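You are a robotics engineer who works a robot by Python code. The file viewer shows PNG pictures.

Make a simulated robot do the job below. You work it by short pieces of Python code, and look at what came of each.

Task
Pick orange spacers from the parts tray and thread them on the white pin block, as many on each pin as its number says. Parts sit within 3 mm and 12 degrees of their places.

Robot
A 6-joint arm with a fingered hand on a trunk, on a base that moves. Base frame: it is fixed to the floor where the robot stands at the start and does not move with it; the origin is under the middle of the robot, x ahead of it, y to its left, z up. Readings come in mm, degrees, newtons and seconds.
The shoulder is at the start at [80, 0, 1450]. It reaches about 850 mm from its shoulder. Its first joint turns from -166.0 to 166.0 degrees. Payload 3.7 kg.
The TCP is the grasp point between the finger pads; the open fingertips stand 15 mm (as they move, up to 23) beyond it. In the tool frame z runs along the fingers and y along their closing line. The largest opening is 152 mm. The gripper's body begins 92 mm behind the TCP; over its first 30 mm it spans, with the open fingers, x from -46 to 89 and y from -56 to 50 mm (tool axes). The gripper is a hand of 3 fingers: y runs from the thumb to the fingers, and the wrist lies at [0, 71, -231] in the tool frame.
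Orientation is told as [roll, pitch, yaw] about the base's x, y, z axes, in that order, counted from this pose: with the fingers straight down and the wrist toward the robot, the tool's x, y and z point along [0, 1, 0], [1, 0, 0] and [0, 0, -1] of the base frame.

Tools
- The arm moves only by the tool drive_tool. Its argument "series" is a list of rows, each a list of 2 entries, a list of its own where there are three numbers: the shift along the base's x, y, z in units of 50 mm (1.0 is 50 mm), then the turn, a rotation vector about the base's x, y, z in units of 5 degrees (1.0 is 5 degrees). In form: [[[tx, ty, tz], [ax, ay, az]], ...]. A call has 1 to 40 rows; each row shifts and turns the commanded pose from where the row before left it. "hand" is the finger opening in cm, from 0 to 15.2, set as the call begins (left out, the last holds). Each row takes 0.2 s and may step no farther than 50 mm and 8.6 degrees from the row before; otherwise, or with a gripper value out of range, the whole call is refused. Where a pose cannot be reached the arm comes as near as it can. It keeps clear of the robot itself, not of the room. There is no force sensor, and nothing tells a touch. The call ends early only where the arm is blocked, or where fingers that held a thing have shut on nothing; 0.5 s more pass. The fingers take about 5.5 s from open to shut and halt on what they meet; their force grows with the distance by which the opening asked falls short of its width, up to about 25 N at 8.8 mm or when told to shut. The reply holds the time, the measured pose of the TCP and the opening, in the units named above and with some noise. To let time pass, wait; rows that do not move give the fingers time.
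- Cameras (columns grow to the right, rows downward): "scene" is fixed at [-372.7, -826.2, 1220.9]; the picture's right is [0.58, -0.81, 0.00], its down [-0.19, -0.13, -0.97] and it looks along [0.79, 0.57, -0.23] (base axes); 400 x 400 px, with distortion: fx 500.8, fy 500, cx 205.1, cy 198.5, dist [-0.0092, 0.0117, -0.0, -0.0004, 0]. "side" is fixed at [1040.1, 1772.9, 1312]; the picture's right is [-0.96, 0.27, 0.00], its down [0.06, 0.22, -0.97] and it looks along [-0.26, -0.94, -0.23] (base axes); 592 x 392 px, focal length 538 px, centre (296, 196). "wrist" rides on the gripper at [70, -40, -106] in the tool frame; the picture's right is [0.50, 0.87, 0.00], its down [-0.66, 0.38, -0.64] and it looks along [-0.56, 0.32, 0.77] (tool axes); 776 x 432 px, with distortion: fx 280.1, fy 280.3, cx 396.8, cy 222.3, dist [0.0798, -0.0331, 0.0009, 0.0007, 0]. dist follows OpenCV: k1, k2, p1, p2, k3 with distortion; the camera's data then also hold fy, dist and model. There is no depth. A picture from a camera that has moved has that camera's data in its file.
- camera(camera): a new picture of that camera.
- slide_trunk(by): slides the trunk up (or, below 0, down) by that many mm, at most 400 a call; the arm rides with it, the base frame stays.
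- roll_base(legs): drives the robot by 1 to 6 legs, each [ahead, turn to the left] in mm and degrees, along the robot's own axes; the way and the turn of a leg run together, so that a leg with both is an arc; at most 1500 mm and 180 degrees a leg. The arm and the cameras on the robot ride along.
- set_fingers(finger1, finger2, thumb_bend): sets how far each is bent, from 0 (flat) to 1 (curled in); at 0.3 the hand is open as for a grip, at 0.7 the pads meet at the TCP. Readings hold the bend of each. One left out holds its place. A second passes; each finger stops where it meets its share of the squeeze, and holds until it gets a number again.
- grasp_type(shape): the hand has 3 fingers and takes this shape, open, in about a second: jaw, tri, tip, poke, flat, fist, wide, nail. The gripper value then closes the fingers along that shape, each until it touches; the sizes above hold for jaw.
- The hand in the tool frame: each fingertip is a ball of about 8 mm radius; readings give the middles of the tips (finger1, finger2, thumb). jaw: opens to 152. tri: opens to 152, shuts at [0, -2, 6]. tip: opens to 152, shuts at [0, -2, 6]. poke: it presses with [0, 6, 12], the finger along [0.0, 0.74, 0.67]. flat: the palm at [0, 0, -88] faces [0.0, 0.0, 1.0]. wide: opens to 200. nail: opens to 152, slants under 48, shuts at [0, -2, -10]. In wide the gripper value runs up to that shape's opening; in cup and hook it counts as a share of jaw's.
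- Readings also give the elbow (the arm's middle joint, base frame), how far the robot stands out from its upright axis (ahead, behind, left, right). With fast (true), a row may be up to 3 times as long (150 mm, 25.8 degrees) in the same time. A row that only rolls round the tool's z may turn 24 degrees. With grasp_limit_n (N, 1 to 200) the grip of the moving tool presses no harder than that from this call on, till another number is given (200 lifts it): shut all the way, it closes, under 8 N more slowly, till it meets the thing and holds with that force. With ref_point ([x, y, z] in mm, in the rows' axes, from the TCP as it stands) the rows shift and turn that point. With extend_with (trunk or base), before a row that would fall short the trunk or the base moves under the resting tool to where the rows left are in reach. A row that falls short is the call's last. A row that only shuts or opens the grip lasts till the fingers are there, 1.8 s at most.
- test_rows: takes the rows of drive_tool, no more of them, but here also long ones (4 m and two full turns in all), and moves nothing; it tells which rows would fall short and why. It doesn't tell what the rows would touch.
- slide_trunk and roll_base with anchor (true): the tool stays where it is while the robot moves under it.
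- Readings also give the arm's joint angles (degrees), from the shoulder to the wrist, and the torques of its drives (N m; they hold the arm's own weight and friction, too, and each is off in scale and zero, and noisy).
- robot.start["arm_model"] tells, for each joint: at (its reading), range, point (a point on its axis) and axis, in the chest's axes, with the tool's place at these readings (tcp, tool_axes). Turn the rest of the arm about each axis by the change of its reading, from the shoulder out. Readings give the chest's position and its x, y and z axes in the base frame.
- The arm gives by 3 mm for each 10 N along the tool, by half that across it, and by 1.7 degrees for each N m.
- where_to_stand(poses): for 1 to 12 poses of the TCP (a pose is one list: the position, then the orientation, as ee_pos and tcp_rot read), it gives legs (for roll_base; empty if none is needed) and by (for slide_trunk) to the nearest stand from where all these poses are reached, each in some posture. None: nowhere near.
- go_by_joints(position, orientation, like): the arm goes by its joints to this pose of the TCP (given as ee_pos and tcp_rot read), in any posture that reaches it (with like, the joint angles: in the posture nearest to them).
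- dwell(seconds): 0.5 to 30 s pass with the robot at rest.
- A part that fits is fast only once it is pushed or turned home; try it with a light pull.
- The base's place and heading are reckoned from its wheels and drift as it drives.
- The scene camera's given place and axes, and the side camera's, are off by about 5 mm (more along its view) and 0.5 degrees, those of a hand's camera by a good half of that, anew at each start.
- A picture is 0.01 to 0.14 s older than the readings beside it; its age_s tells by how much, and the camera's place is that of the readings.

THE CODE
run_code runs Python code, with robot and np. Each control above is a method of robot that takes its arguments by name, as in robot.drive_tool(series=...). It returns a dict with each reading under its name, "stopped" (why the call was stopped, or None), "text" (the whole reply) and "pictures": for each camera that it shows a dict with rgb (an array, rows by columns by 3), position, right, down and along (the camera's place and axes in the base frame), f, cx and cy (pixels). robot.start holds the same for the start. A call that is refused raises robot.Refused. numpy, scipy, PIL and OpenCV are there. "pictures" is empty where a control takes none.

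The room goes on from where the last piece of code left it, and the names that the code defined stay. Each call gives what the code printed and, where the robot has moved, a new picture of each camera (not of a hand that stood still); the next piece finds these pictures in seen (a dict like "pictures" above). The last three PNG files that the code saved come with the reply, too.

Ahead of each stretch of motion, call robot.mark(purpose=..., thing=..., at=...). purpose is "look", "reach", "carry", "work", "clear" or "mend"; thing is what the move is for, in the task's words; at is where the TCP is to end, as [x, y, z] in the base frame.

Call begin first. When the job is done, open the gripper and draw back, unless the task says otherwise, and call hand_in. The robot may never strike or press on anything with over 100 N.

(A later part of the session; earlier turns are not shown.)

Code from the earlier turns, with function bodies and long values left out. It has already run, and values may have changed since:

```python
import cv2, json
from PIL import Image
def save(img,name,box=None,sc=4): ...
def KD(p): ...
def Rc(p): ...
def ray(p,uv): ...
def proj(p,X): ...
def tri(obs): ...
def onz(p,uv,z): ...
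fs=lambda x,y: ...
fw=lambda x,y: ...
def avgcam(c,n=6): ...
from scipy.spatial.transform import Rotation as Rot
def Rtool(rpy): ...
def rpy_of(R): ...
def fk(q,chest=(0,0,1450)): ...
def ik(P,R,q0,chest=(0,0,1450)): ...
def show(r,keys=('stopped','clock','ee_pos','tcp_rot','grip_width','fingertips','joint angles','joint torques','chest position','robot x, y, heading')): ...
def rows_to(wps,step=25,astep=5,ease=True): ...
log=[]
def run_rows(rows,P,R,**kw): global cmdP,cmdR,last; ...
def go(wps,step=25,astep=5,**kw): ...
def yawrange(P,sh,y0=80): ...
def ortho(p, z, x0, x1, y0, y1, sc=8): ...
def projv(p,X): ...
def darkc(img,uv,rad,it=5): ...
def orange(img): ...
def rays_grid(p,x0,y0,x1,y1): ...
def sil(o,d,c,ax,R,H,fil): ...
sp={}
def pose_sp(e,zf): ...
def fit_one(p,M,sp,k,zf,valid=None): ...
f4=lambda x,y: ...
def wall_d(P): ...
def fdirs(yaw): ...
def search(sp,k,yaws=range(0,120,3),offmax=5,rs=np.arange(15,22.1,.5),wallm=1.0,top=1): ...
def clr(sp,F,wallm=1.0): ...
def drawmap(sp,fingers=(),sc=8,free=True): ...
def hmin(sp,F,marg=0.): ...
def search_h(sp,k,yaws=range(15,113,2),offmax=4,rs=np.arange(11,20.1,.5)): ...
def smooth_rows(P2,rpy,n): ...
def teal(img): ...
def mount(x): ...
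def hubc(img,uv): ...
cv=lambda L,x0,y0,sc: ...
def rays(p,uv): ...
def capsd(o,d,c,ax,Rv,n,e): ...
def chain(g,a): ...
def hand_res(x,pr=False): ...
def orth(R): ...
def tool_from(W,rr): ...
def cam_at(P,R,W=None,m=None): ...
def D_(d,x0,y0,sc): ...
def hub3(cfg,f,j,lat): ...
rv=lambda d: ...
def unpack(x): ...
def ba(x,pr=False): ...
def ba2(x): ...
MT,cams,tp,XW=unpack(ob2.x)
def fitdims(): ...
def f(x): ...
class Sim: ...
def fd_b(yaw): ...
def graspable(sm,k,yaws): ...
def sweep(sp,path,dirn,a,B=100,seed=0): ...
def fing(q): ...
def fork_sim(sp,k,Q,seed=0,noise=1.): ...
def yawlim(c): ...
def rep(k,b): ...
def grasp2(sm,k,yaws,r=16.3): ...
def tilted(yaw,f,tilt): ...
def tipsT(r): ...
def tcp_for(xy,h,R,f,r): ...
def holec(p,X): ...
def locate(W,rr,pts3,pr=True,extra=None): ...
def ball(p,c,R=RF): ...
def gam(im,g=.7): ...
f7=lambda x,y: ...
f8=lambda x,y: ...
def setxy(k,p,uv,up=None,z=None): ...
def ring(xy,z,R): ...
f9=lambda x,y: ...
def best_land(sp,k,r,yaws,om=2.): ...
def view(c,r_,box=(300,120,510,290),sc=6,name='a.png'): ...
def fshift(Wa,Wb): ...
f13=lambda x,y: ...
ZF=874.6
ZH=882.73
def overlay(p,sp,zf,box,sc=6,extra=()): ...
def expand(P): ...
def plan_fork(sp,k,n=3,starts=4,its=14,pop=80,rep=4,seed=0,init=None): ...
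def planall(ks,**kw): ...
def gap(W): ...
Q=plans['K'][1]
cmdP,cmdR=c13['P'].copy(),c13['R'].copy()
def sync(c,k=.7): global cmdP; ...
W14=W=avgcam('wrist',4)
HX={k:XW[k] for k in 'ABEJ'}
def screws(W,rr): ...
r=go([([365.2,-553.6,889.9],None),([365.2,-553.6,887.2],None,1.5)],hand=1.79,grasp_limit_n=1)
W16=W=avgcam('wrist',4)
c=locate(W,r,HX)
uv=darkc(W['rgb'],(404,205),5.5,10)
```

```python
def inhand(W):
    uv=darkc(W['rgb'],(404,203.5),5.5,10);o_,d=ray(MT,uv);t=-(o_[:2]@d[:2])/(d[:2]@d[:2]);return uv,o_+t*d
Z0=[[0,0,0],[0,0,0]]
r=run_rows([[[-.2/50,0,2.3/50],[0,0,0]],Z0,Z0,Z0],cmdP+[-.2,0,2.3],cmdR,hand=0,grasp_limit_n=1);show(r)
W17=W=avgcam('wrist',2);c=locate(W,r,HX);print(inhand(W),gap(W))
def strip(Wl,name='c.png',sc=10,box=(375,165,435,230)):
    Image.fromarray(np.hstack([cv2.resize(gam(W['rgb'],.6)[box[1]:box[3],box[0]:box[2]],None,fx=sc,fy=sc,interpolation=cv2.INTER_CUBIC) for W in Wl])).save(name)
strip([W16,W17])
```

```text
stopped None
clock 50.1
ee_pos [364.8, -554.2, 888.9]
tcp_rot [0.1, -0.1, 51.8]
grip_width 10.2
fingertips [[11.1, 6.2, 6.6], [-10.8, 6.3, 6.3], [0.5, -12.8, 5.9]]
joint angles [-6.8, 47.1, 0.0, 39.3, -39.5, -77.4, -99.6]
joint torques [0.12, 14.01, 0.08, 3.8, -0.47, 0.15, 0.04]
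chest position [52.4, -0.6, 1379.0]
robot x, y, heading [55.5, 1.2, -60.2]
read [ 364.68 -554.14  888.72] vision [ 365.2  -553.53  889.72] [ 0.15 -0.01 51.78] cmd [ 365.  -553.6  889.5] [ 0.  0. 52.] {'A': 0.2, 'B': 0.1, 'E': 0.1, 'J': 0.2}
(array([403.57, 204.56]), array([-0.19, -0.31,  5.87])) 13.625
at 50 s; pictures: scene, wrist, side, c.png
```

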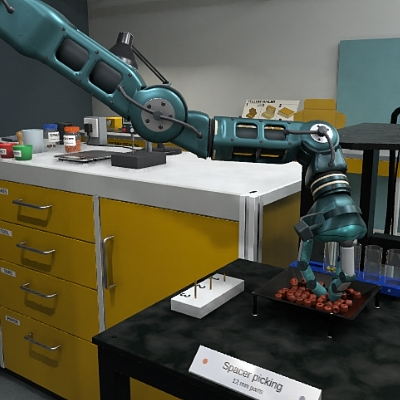

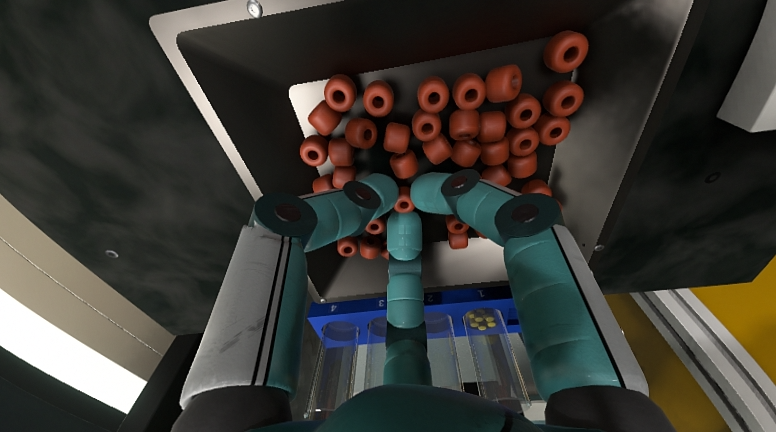

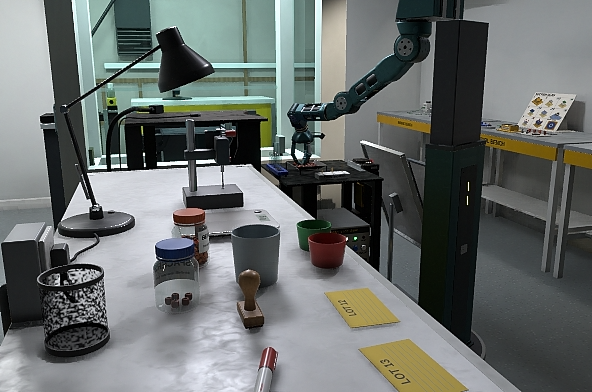

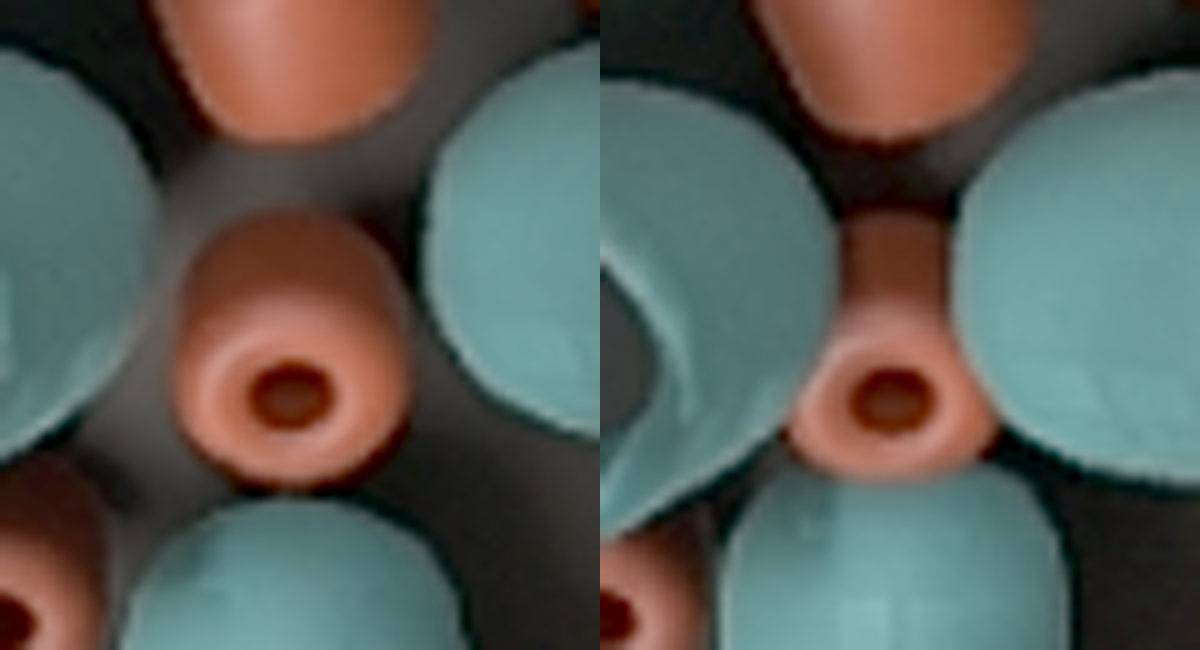

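```python
robot.mark(purpose='carry',thing='orange spacer',at=[333.3,-369.4,893])
r=go([(cmdP+[0,0,4.5],None)],step=2.5);show(r);print(r['pictures'].keys())
Wl=[r['pictures']['wrist']] if 'wrist' in r['pictures'] else []
Wl+=[robot.camera(camera='wrist')['pictures']['wrist'] for i in range(2)]
for W in Wl: print(inhand(W),gap(W),W['age_s'])
c=locate(W,r,HX)
strip([W17]+Wl,sc=6)
```

```text
stopped None
clock 51.0
ee_pos [364.6, -553.5, 894.2]
tcp_rot [0.1, 0.0, 51.8]
grip_width 10.1
fingertips [[11.1, 6.2, 6.6], [-11.2, 7.0, 6.7], [0.5, -12.8, 5.9]]
joint angles [-6.7, 46.6, 0.0, 41.1, -39.3, -78.4, -100.5]
joint torques [0.16, 15.14, 0.06, 3.89, -0.55, 0.07, 0.02]
chest position [52.5, -0.6, 1379.0]
robot x, y, heading [55.5, 1.2, -60.3]
dict_keys([])
(array([403.5 , 204.58]), array([-0.21, -0.34,  5.86])) 13.625 0.106
(array([403.49, 204.58]), array([-0.21, -0.34,  5.86])) 13.625 0.106
read [ 364.45 -553.42  894.22] vision [ 364.44 -553.93  894.25] [ 0.04  0.03 51.79] cmd [ 365.  -553.6  894. ] [ 0.  0. 52.] {'A': 0.3, 'B': 0.1, 'E': 0.0, 'J': 0.2}
at 51 s; pictures: scene, wrist, side, c.png
```

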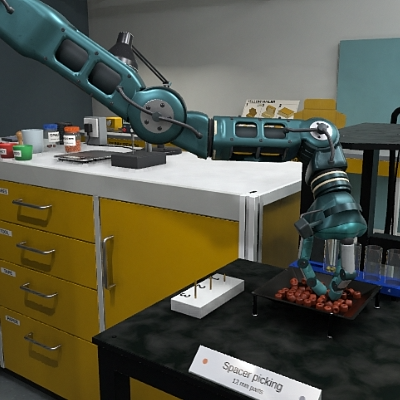

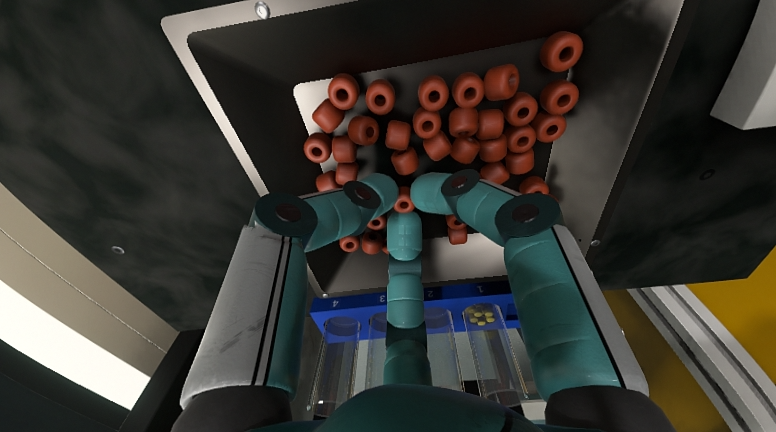

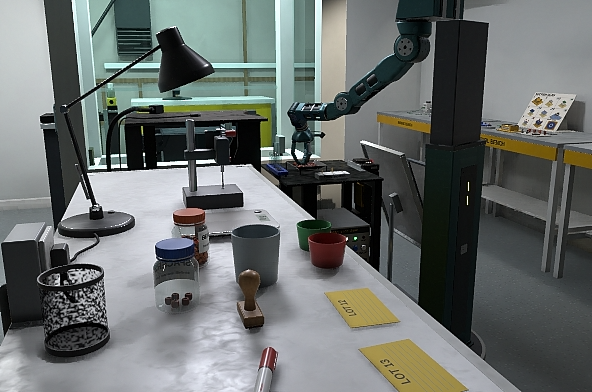

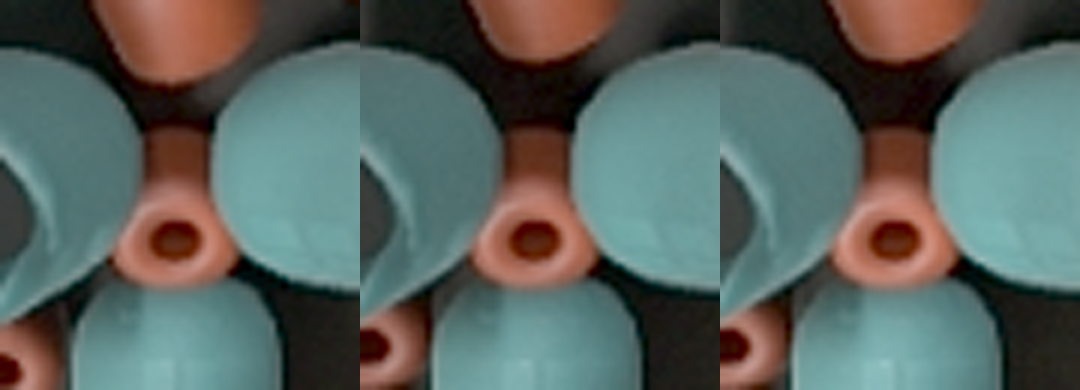

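```python
c17=locate(W17,log[-2],HX,False);Xh=onz(c17,inhand(W17)[0],ZH);HT=c17['R'].T@(Xh-c17['P']);print('hole in tool',HT)
from scipy.interpolate import PchipInterpolator
def curve_rows(ctrl,rpy,n,t0=0.,t1=1.):
    """Bezier from cmdP through control points, eased; turn between fractions t0..t1"""
    from math import comb
    C=np.array([cmdP]+list(ctrl),float);m=len(C)-1;tt=np.linspace(0,1,400);B=sum(comb(m,i)*np.outer(tt**i*(1-tt)**(m-i),C[i]) for i in range(m+1))
    L=np.r_[0,np.cumsum(np.linalg.norm(np.diff(B,axis=0),axis=1))];t=np.linspace(0,1,n+1);u=3*t**2-2*t**3
    Pp=np.stack([np.interp(u*L[-1],L,B[:,k]) for k in range(3)],1)
    R2=cmdR if rpy is None else Rtool(rpy);rvv=Rot.from_matrix(R2@cmdR.T).as_rotvec(degrees=True);w=np.clip((u-t0)/(t1-t0),0,1)
    return [[(d/50).tolist(),(rvv*k/5).tolist()] for d,k in zip(np.diff(Pp,axis=0),np.diff(w))],C[-1],R2
r=run_rows(*curve_rows([cmdP+[0,0,30],[362,-530,935]],[0,0,60],8,.3));show(r)
W18=W=avgcam('wrist',3);c18=c=locate(W,r,HX);print(inhand(W),gap(W));view(c,12.7,(280,20,560,240),5)
```

```text
hole in tool [-0.89  0.13  6.99]
stopped None
clock 53.1
ee_pos [360.7, -529.6, 934.9]
tcp_rot [0.1, 0.2, 59.7]
grip_width 10.6
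fingertips [[11.1, 6.2, 6.6], [-11.2, 7.0, 6.7], [0.5, -12.8, 5.9]]
joint angles [-7.8, 38.6, 0.0, 65.9, -36.7, -87.6, -116.3]
joint torques [-0.25, 14.52, 0.31, 4.46, -0.51, 0.3, 0.05]
chest position [52.4, -0.7, 1379.0]
robot x, y, heading [55.5, 1.2, -60.2]
read [ 360.77 -529.43  935.22] vision [ 361.35 -529.45  935.39] [ 0.15  0.16 59.7 ] cmd [ 362. -530.  935.] [ 0.  0. 60.] {'A': 0.1, 'B': 0.1, 'E': 0.0, 'J': 0.1}
(array([403.66, 204.79]), array([-0.17, -0.27,  5.68])) 14.125
tips [[355.0, -518.4], [374.0, -529.5], [354.9, -540.4]] [46.35 46.29 46.37]
at 53 s; pictures: scene, wrist, side, a.png
```

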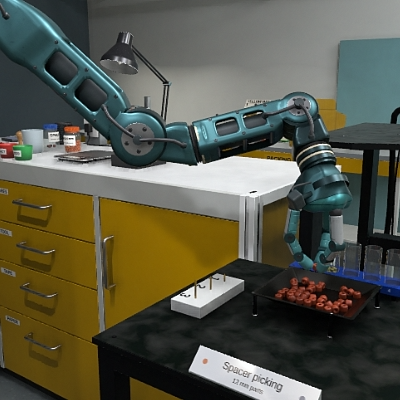

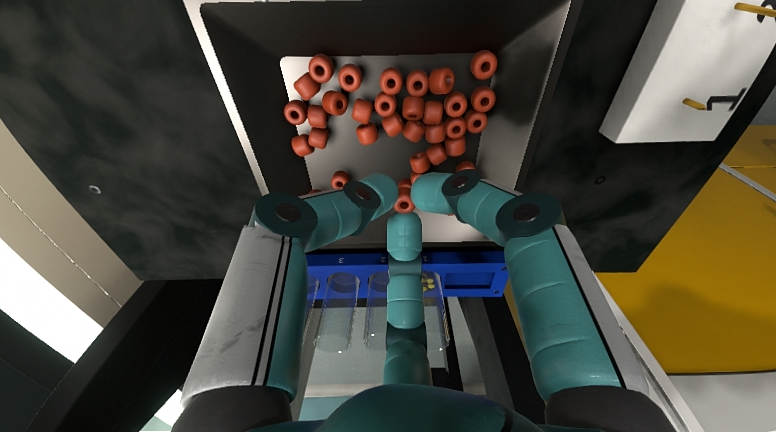

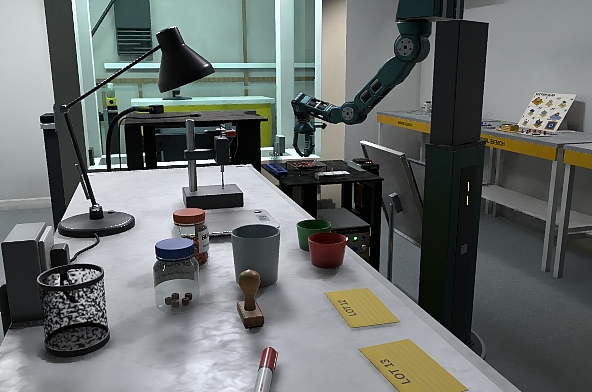

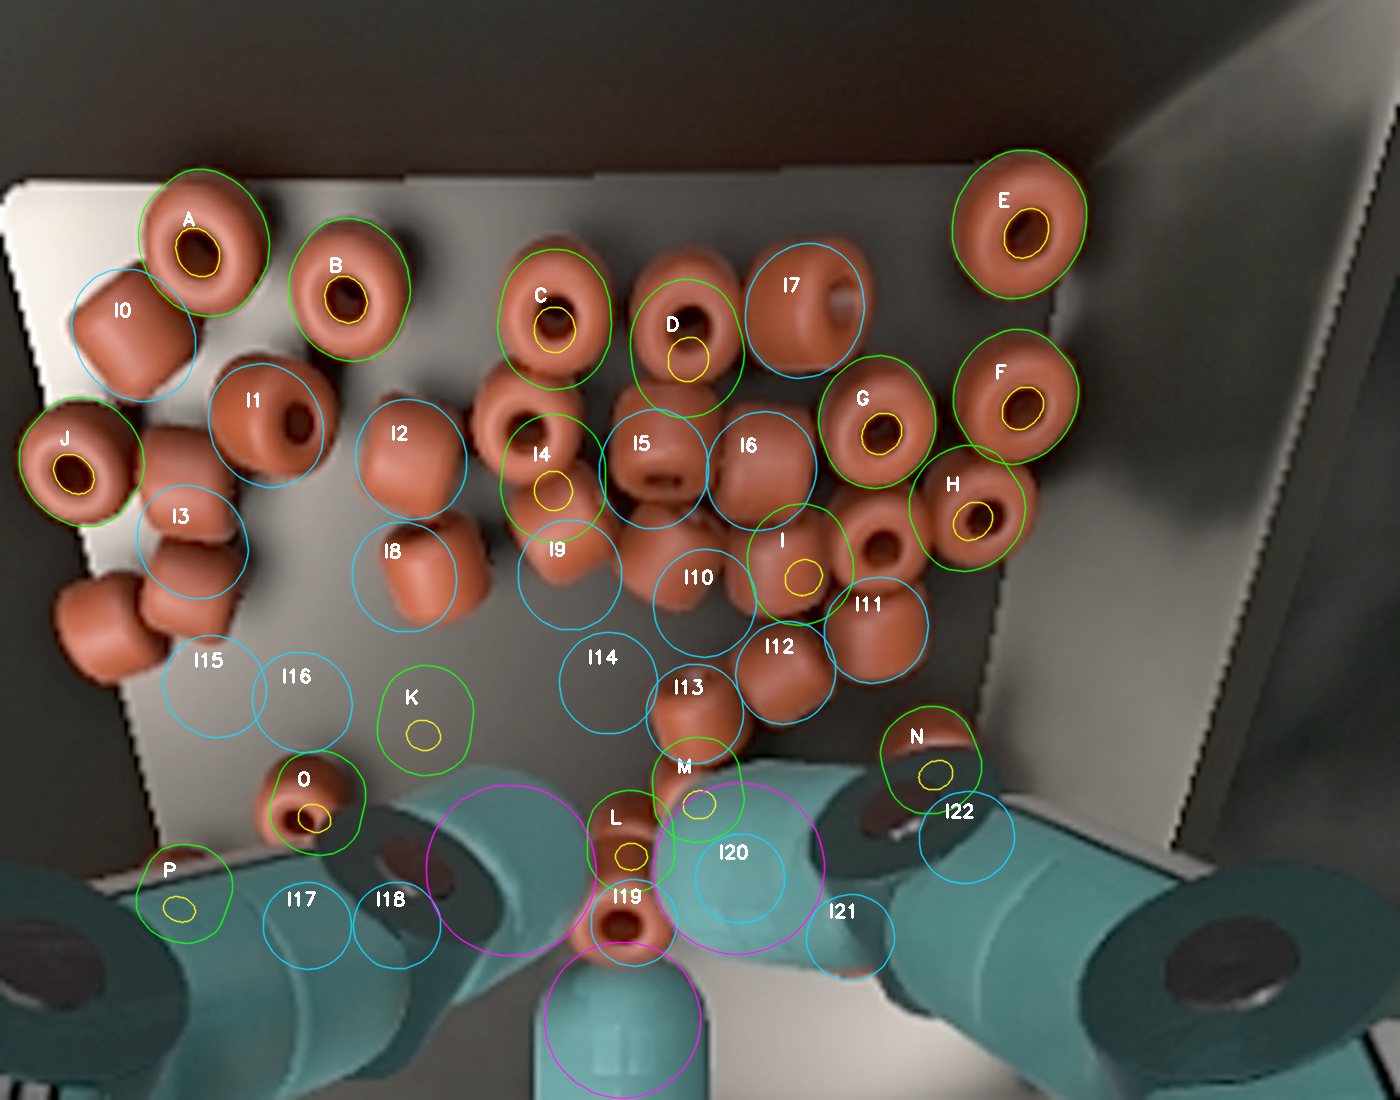

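```python
f18=lambda x,y:cv([(x,y)],280,20,5)[0]
del sp['K']
for k,uv in dict(l0=(132,333),l1=(273,417),l2=(410,456),l3=(187,483),l16=(191,590),l15=(111,628),l8=(434,568),l9=(565,523),l5=(667,443),l6=(763,466),l7=(808,306),l14=(675,557),l10=(780,563),l13=(697,713)).items(): setxy(k,c18,f18(*uv),z=880)
for k,uv in dict(C=(555,318),D=(688,327),l4=(525,431),H=(985,520),I=(883,548),O=(298,821)).items(): setxy(k,c18,darkc(W18['rgb'],f18(*uv),5.5,10) if k!='O' else f18(*uv))
def over_pin(i,yaw,dz):
    R=Rtool([0,0,yaw]);X=XW['p%dt'%i];return np.r_[(X-R@HT)[:2],X[2]+14.8+dz]
rows=curve_rows([[350,-450,940],over_pin(1,65,40),over_pin(1,65,11)],[0,0,65],12);print(robot.test_rows(series=rows[0])['text'])
r=run_rows(*rows);show(r);r19=r
W19=W=avgcam('wrist',4);S19=avgcam('scene',6);print(inhand(W),gap(W))
def pinview(c,box=(250,20,560,260),sc=4,name='a.png'):
    ex=[ring(XW['p%db'%i],XW['p%db'%i][2],1.6) for i in(1,2,3)]+[ring(XW['p%dt'%i],XW['p%dt'%i][2],.3) for i in(1,2,3)]
    cs=[XW[k] for k in('cA','cB','cC','cD','cA')];E=np.concatenate([np.linspace(a,b,30) for a,b in zip(cs,cs[1:])]);Y=(E-c['position'])@Rc(c);ex.append(E[np.hypot(Y[:,0],Y[:,1])<1.6*Y[:,2]])
    Image.fromarray(overlay(c,{},ZF,box,sc,ex)).save(name)
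P0,R0_,_,_=tool_from(W,r);print(P0,cmdP);pinview(cam_at(P0,R0_,W));save(W['rgb'],'c.png',(365,135,445,225),12)
save(S19['rgb'],'b.png',(165,235,265,320),11)
```

```text
every row is in reach
fingertips at the last pose, as now bent (base frame): [[325.0, -359.0, 905.0], [345.0, -367.0, 905.0], [327.0, -381.0, 905.0]]
stopped None
clock 55.9
ee_pos [332.9, -369.4, 909.4]
tcp_rot [0.0, 0.2, 65.0]
grip_width 10.4
fingertips [[11.1, 6.2, 6.6], [-11.2, 7.0, 6.7], [0.5, -12.8, 5.9]]
joint angles [-19.2, 12.6, 0.0, 104.5, -39.1, -100.9, -119.5]
joint torques [0.3, 8.01, 0.18, 4.44, -0.38, 0.38, 0.03]
chest position [53.1, -0.7, 1379.3]
robot x, y, heading [55.5, 1.2, -60.2]
(array([403.46, 204.8 ]), array([-0.22, -0.36,  5.68])) 14.0
[ 332.75 -369.75  909.82] [ 332.46 -369.17  910.77]
at 56 s; pictures: scene, wrist, side, a.png, c.png, b.png
```

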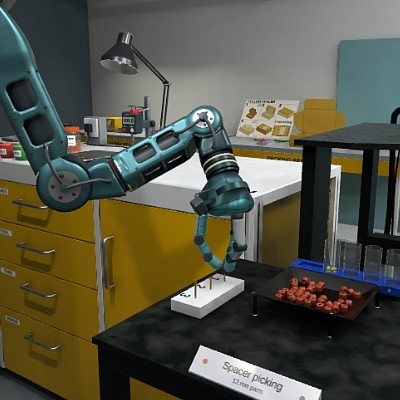

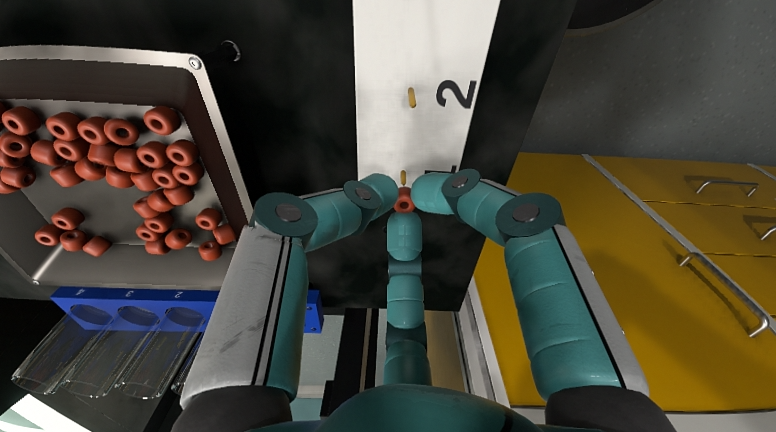

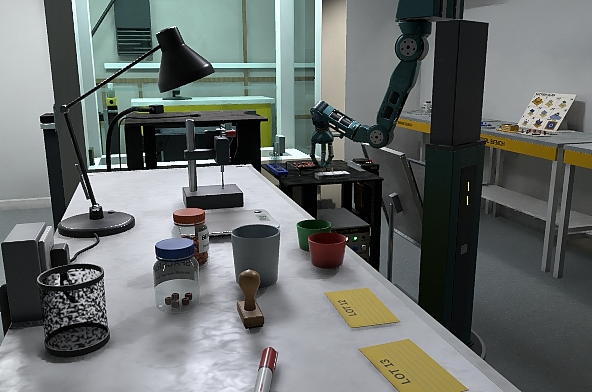

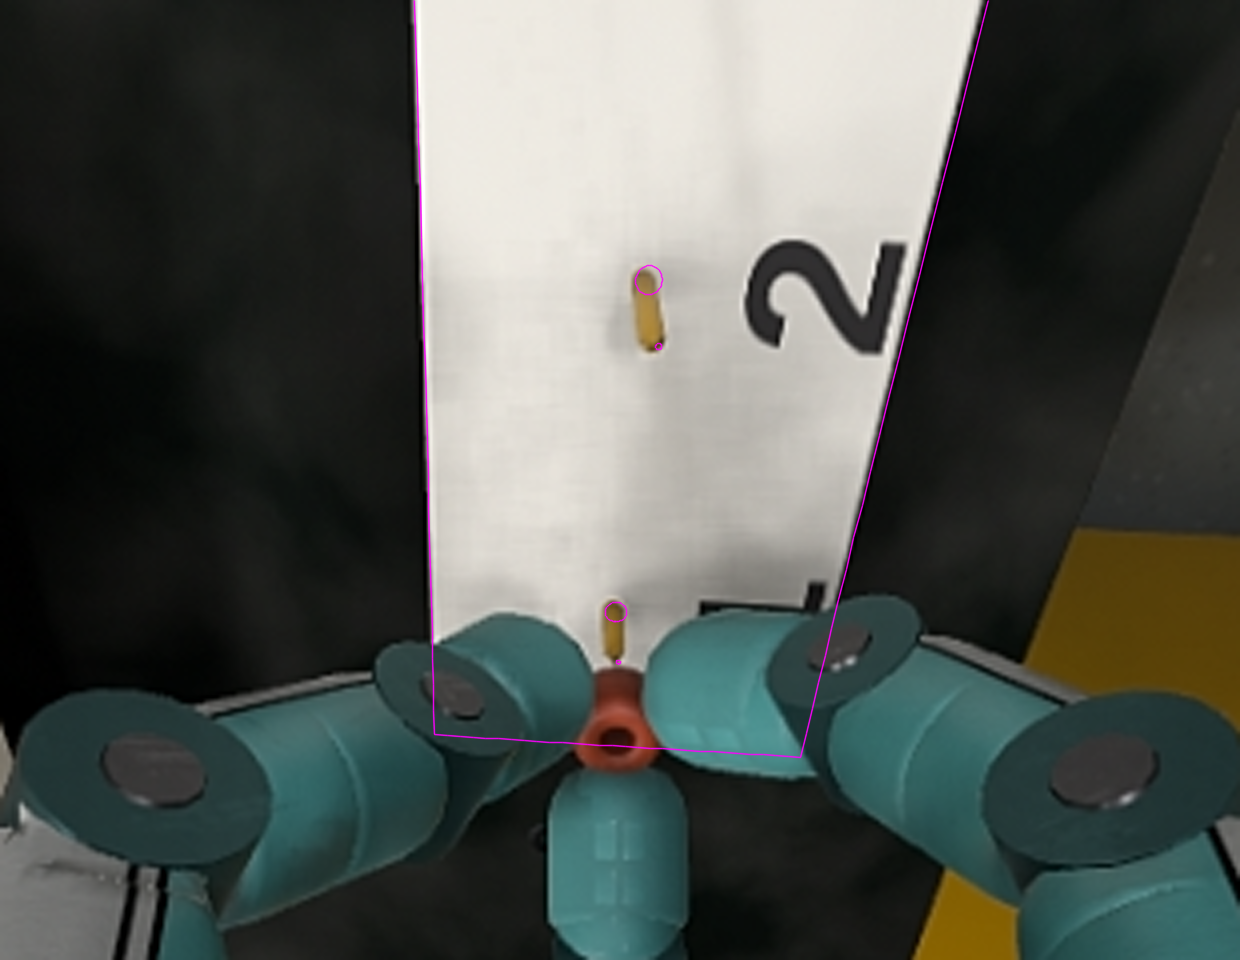

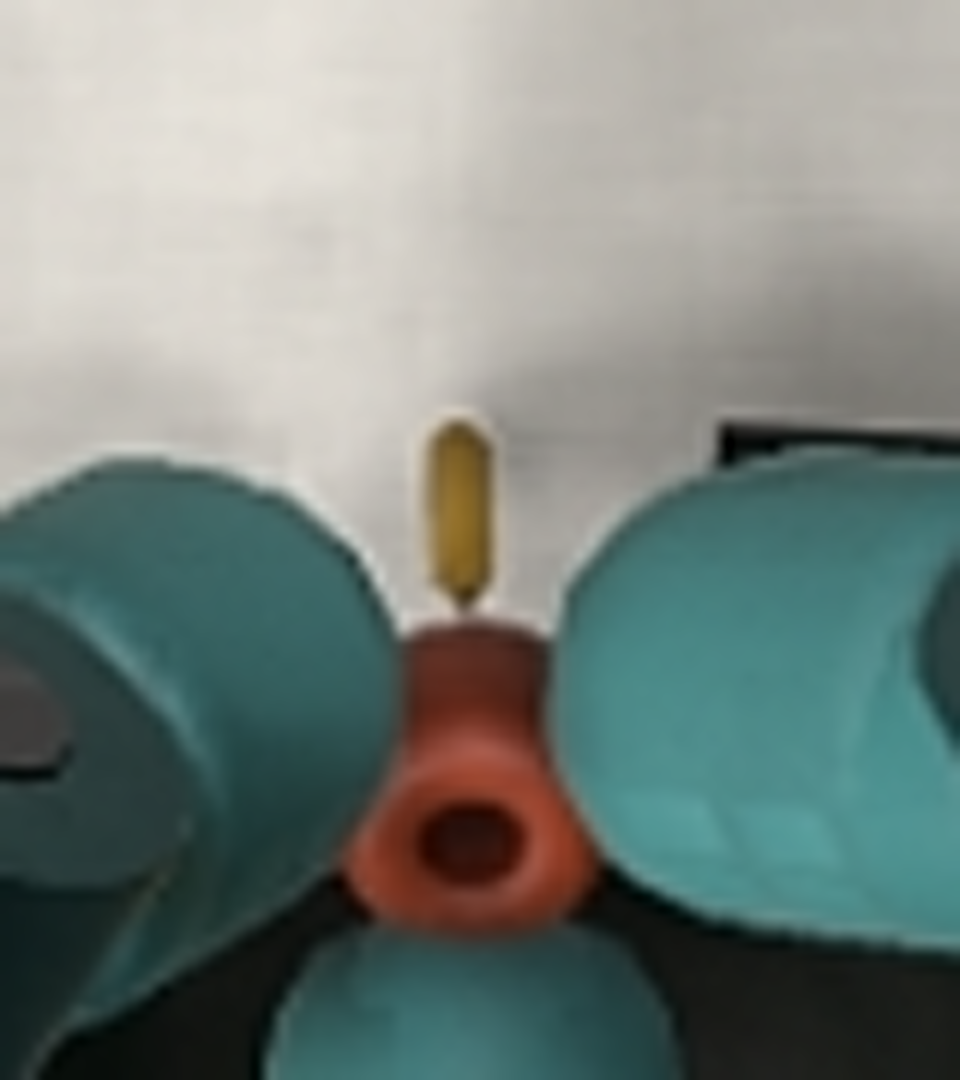

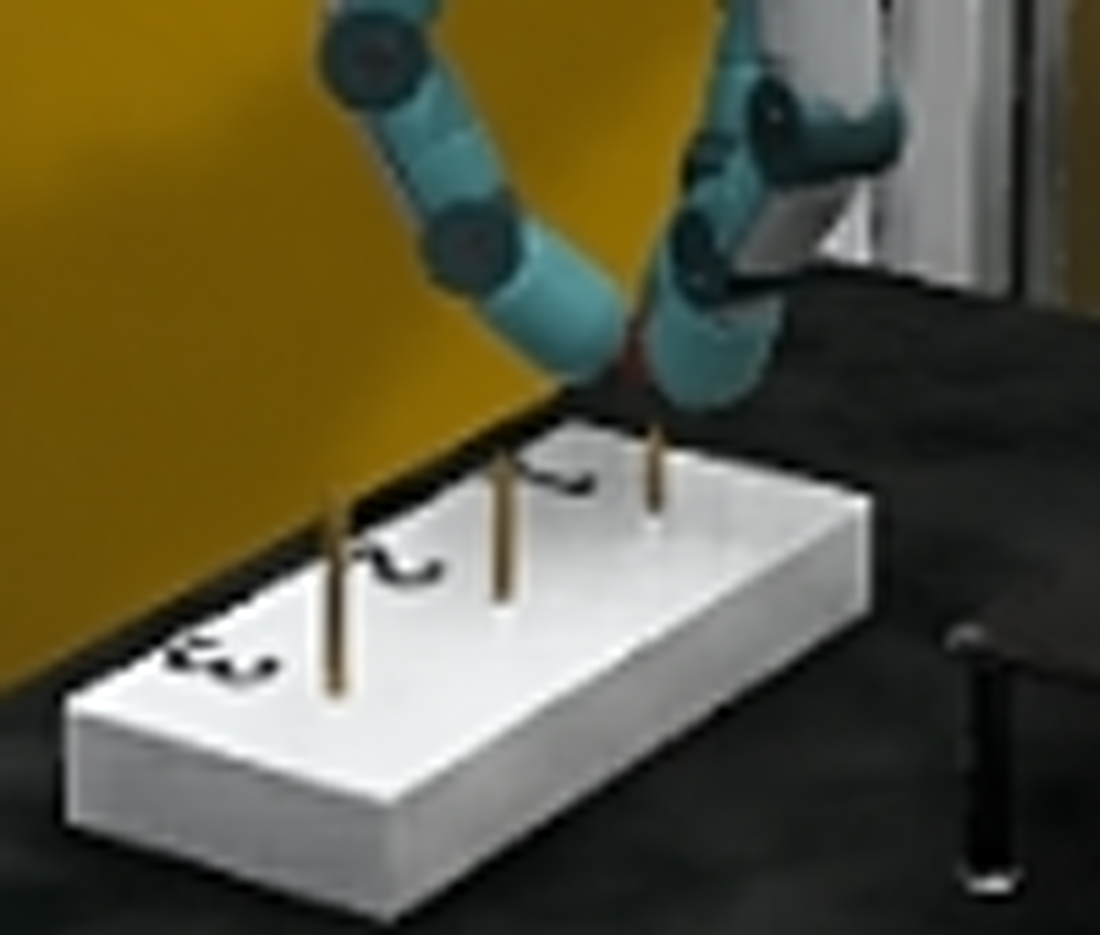

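```python
def yellow(img):
    f=img.astype(np.float32);return np.clip((f[...,1]-f[...,2])/(f[...,1]+10)/.45-.12,0,1)*(f[...,1]>.55*f[...,0])
def pin_shift(c,i,zlo=None):
    """pixel shift of the pin's outline against the model"""
    b,t=XW['p%db'%i],XW['p%dt'%i];xy=(b+t)[:2]/2
    P=projv(c,np.concatenate([ring(xy,b[2] if zlo is None else zlo,1.55),ring(xy,t[2]-2.9,1.55),ring(xy,t[2],.25)]))
    x0,y0=(P.min(0)-6).astype(int);x1,y1=(P.max(0)+7).astype(int)
    if x0<0 or y0<0 or x1>775 or y1>431: return None
    U=8;m=np.zeros(((y1-y0)*U,(x1-x0)*U),np.uint8);cv2.fillConvexPoly(m,cv2.convexHull(((P-[x0,y0]+.5)*U-.5).round().astype(np.int32)),255)
    m=cv2.resize(m,(x1-x0,y1-y0),interpolation=cv2.INTER_AREA)/255.;y=yellow(c['rgb'])[y0:y1,x0:x1];y=y*(y>.15)
    yy,xx=np.mgrid[y0:y1,x0:x1];cen=lambda w:np.array([(w*xx).sum(),(w*yy).sum()])/w.sum()
    X=np.r_[xy,((b[2] if zlo is None else zlo)+t[2])/2];return X,projv(c,X)[0]+cen(y)-cen(m),y.sum()/m.sum()
def bright_c(img,uv,rad):
    u,v=uv;yy,xx=np.mgrid[:img.shape[0],:img.shape[1]];g=img[...,1].astype(float)
    for i in range(5):
        m=(xx-u)**2+(yy-v)**2<rad**2;w=np.clip(g-np.median(g[m]),0,25)*m;u,v=(w*xx).sum()/w.sum(),(w*yy).sum()/w.sum()
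    return np.array([u,v])
c0=cam_at(P0,R0_,W19);ps=[pin_shift(c0,i) for i in(1,2)];print(ps)
def offs(c,i):
    X=(XW['p%dt'%i]+XW['p%db'%i])/2;h=c['P']+c['R']@(HT+[0,0,7]);return X[:2]-h[:2],h[2]-.8-XW['p%dt'%i][2]
ex=[p[:2] for p in ps]
c=locate(W19,r19,{},extra=ex);print(offs(c,1))
ex2=[(XW['p1b'],cv([(460,445)],365,135,12)[0]),(XW['p1t'],cv([(466,608)],365,135,12)[0]),(XW['p2b'],cv([(645,282)],250,20,4)[0])]
c=locate(W19,r19,{},extra=ex2);print(offs(c,1))
HX2={k:np.array([sp[k]['x'],sp[k]['y'],ZH]) for k in 'EFGCDLN'}
c19=c=locate(W19,r19,HX2,extra=ex+ex2+[(XW['sc1'],(194.7,62.3))]);print(offs(c,1))
Image.fromarray(gam(overlay(c19,sp,ZF,(0,40,260,290),5,[ring(XW['sc1'],XW['sc1'][2],2)]))).save('a.png')
```

```text
[(array([ 333.36, -369.45,  878.08]), array([403.03, 178.7 ]), np.float64(0.8332333714112538)), (array([ 288.33, -369.95,  883.24]), array([411.53,  98.39]), np.float64(0.6365570326926733))]
read [ 332.75 -369.75  909.82] vision [ 332.21 -369.31  910.25] [ 0.02  0.16 65.03] cmd [ 332.46 -369.17  910.77] [ 0.  0. 65.] {'x0': 0.3, 'x1': 0.2}
(array([0.32, 0.15]), np.float64(10.49600902153577))
read [ 332.75 -369.75  909.82] vision [ 332.46 -369.4   910.15] [ 0.02  0.16 65.05] cmd [ 332.46 -369.17  910.77] [ 0.  0. 65.] {'x0': 1.0, 'x1': 0.1, 'x2': 0.1}
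(array([0.06, 0.24]), np.float64(10.397870681793052))
read [ 332.75 -369.75  909.82] vision [ 332.15 -369.49  910.63] [ 0.07  0.15 64.88] cmd [ 332.46 -369.17  910.77] [ 0.  0. 65.] {'E': 0.1, 'F': 0.2, 'G': 0.3, 'C': 0.1, 'D': 0.3, 'L': 1.3, 'N': 0.6, 'x0': 0.1, 'x1': 0.3, 'x2': 1.1, 'x3': 0.1, 'x4': 0.4, 'x5': 2.5}
(array([0.38, 0.32]), np.float64(10.875232675164057))
at 56 s; pictures: a.png
```

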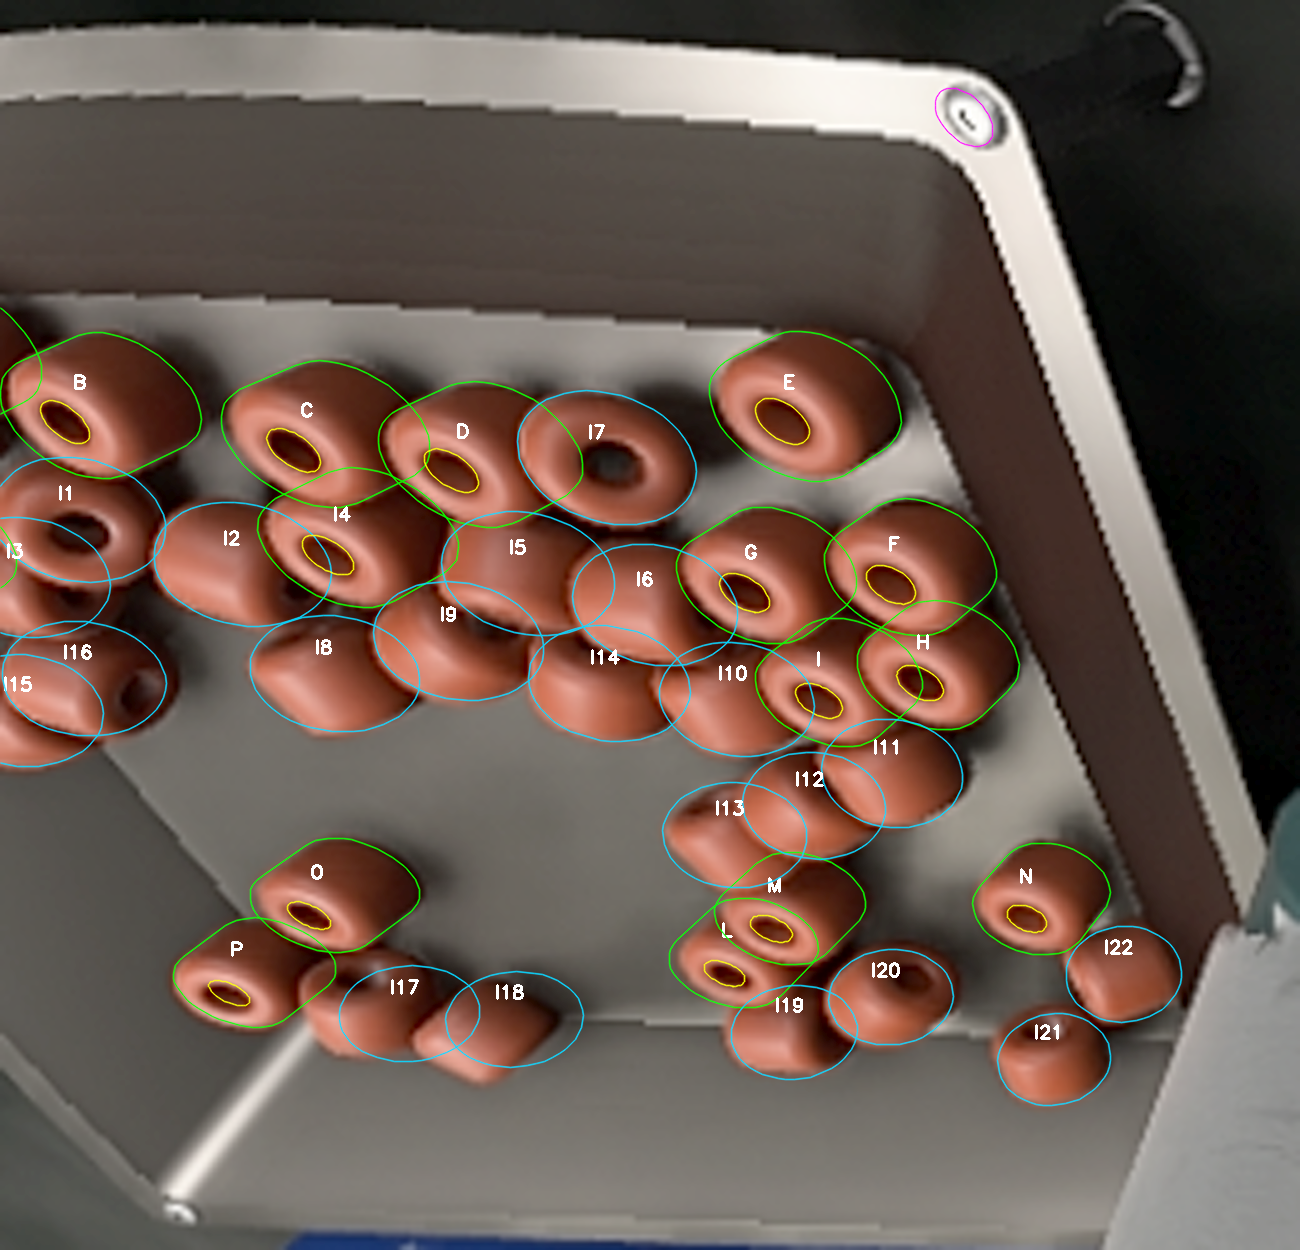

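```python
f19=lambda x,y:cv([(x,y)],0,40,5)[0]
setxy('l17',c19,f19(372,1003),z=880.3);setxy('l18',c19,f19(485,1034),z=881)
r=go([(cmdP+[.3,.25,-8],None,4),(cmdP+[.3,.25,-15.5],None,2.5)]);show(r)
W20=W=avgcam('wrist',3);print(inhand(W),gap(W))
HX2={k:np.array([sp[k]['x'],sp[k]['y'],ZH]) for k in 'EFGCD'}
def locpin(W,r,pins,pr=True):
    P0,R0_,_,_=tool_from(W,r);c0=cam_at(P0,R0_,W);ps=[pin_shift(c0,i) for i in pins]
    return locate(W,r,HX2,pr,[p[:2] for p in ps if p])
c=locpin(W,r,[2]);print(offs(c,1));strip([W19,W20])
```

```text
stopped None
clock 57.4
ee_pos [332.9, -368.6, 894.8]
tcp_rot [-0.1, 0.2, 65.0]
grip_width 10.4
fingertips [[11.1, 6.2, 6.6], [-11.2, 7.0, 6.7], [0.5, -12.8, 5.9]]
joint angles [-19.4, 11.9, 0.0, 102.0, -38.8, -98.5, -117.3]
joint torques [-0.62, 7.86, -0.03, 4.29, -0.49, 0.24, 0.1]
chest position [52.9, -0.7, 1379.3]
robot x, y, heading [55.5, 1.2, -60.2]
(array([403.49, 204.75]), array([-0.21, -0.34,  5.71])) 13.875
read [ 332.94 -368.49  894.82] vision [ 332.28 -369.54  895.63] [-0.02  0.2  65.14] cmd [ 332.76 -368.92  895.27] [ 0.  0. 65.] {'E': 0.3, 'F': 0.3, 'G': 0.4, 'C': 1.9, 'D': 0.6, 'x0': 0.2}
(array([0.24, 0.38]), np.float64(-4.121043239819983))
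at 57 s; pictures: scene, wrist, side, c.png
```

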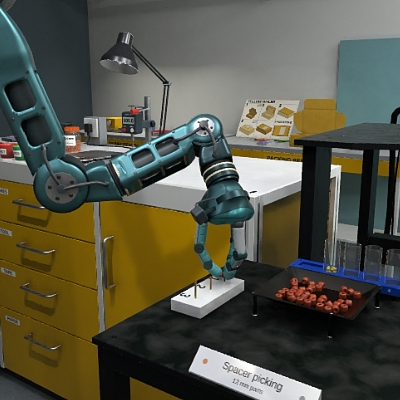

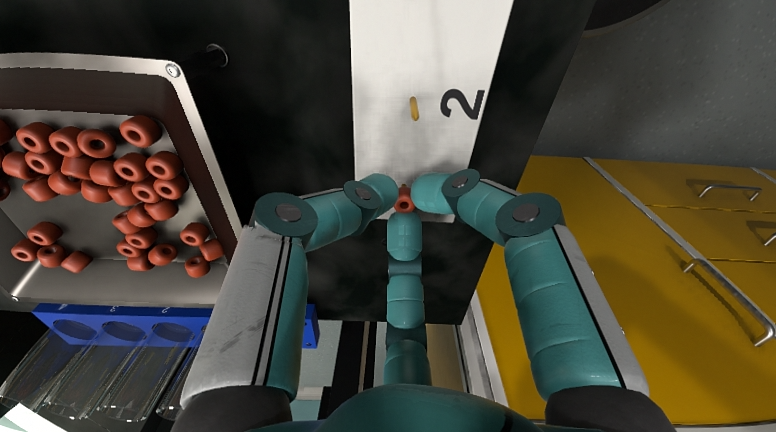

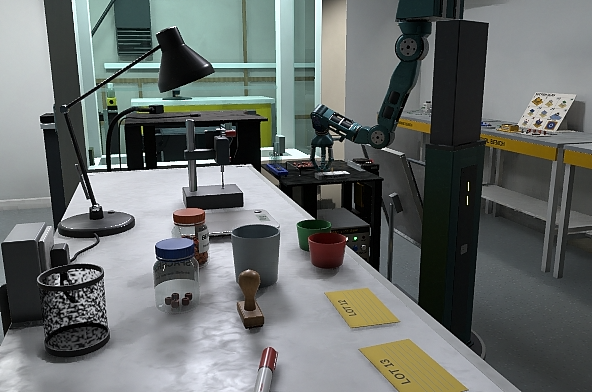

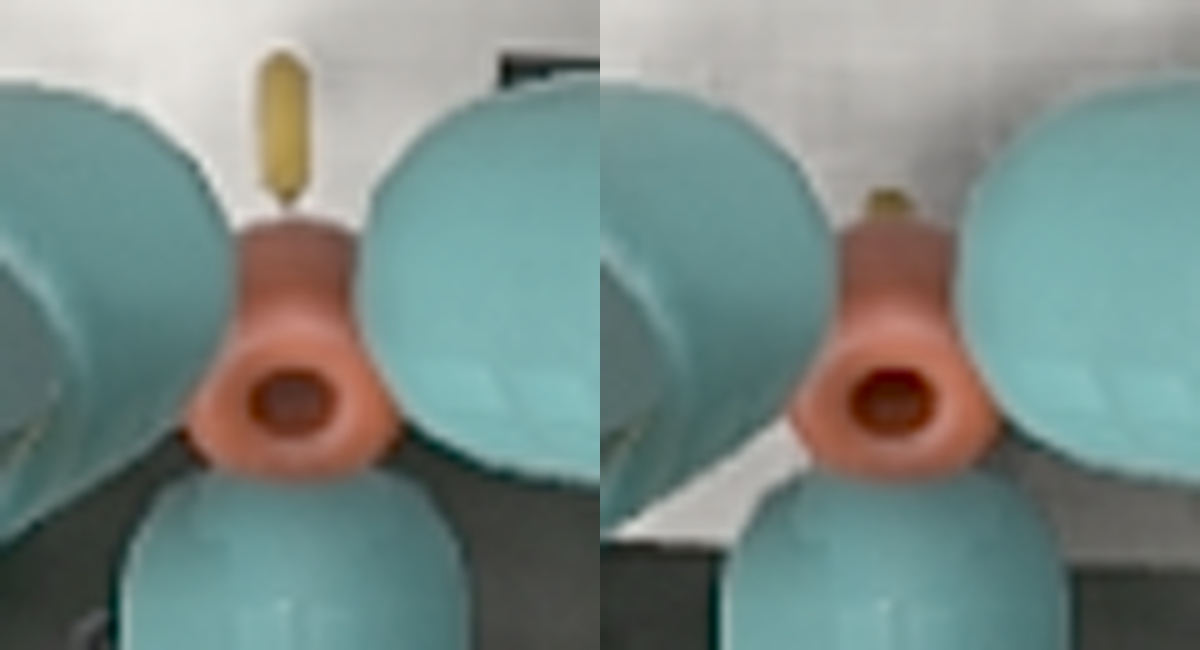

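```python
r=go([(cmdP+[.1,.3,-8],None,3)]);show(r)
W21=W=avgcam('wrist',3);print(inhand(W),gap(W));c=locpin(W,r,[2]);print(offs(c,1));strip([W20,W21])
planall('OLM',starts=3,its=16)
```

```text
stopped None
clock 58.2
ee_pos [332.5, -369.9, 886.8]
tcp_rot [0.0, 0.2, 65.0]
grip_width 10.5
fingertips [[11.1, 6.2, 6.6], [-11.2, 7.0, 6.7], [0.5, -12.8, 5.9]]
joint angles [-19.4, 11.4, 0.0, 100.9, -38.6, -97.3, -116.3]
joint torques [-0.19, 6.83, -0.27, 3.6, -0.41, 0.33, 0.12]
chest position [53.0, -0.6, 1379.3]
robot x, y, heading [55.5, 1.2, -60.2]
(array([403.71, 204.9 ]), array([-0.16, -0.25,  5.58])) 13.75
read [ 332.74 -369.    887.1 ] vision [ 332.25 -368.67  888.27] [-0.02  0.21 65.14] cmd [ 332.86 -368.62  887.27] [ 0.  0. 65.] {'E': 0.2, 'F': 0.3, 'G': 0.2, 'D': 1.6, 'x0': 0.2}
(array([ 0.27, -0.48]), np.float64(-11.485312173750117))
O score -1.0 ok 1.00 land 1.7 jam 0.3 oth 16.6 mv 19 wl 4.2 [[368.9, -552.5, 65.2, 17.8], [369.8, -562.0, 68.0, 17.8], [377.2, -571.1, 81.4, 17.8]]
L score -1.8 ok 1.00 land 1.8 jam 0.4 oth 19.7 mv 67 wl 3.5 [[374.6, -547.8, 58.8, 10.3], [377.8, -538.4, 59.5, 17.2], [383.2, -528.0, 59.5, 17.2]]
M score -3.4 ok 0.99 land 2.4 jam 0.5 oth 18.2 mv 128 wl 9.0 [[374.3, -548.8, 52.4, 10.1], [366.9, -541.1, 53.9, 10.1], [374.4, -518.8, 85.2, 18.0]]
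at 58 s; pictures: scene, wrist, side, c.png, a.png
```

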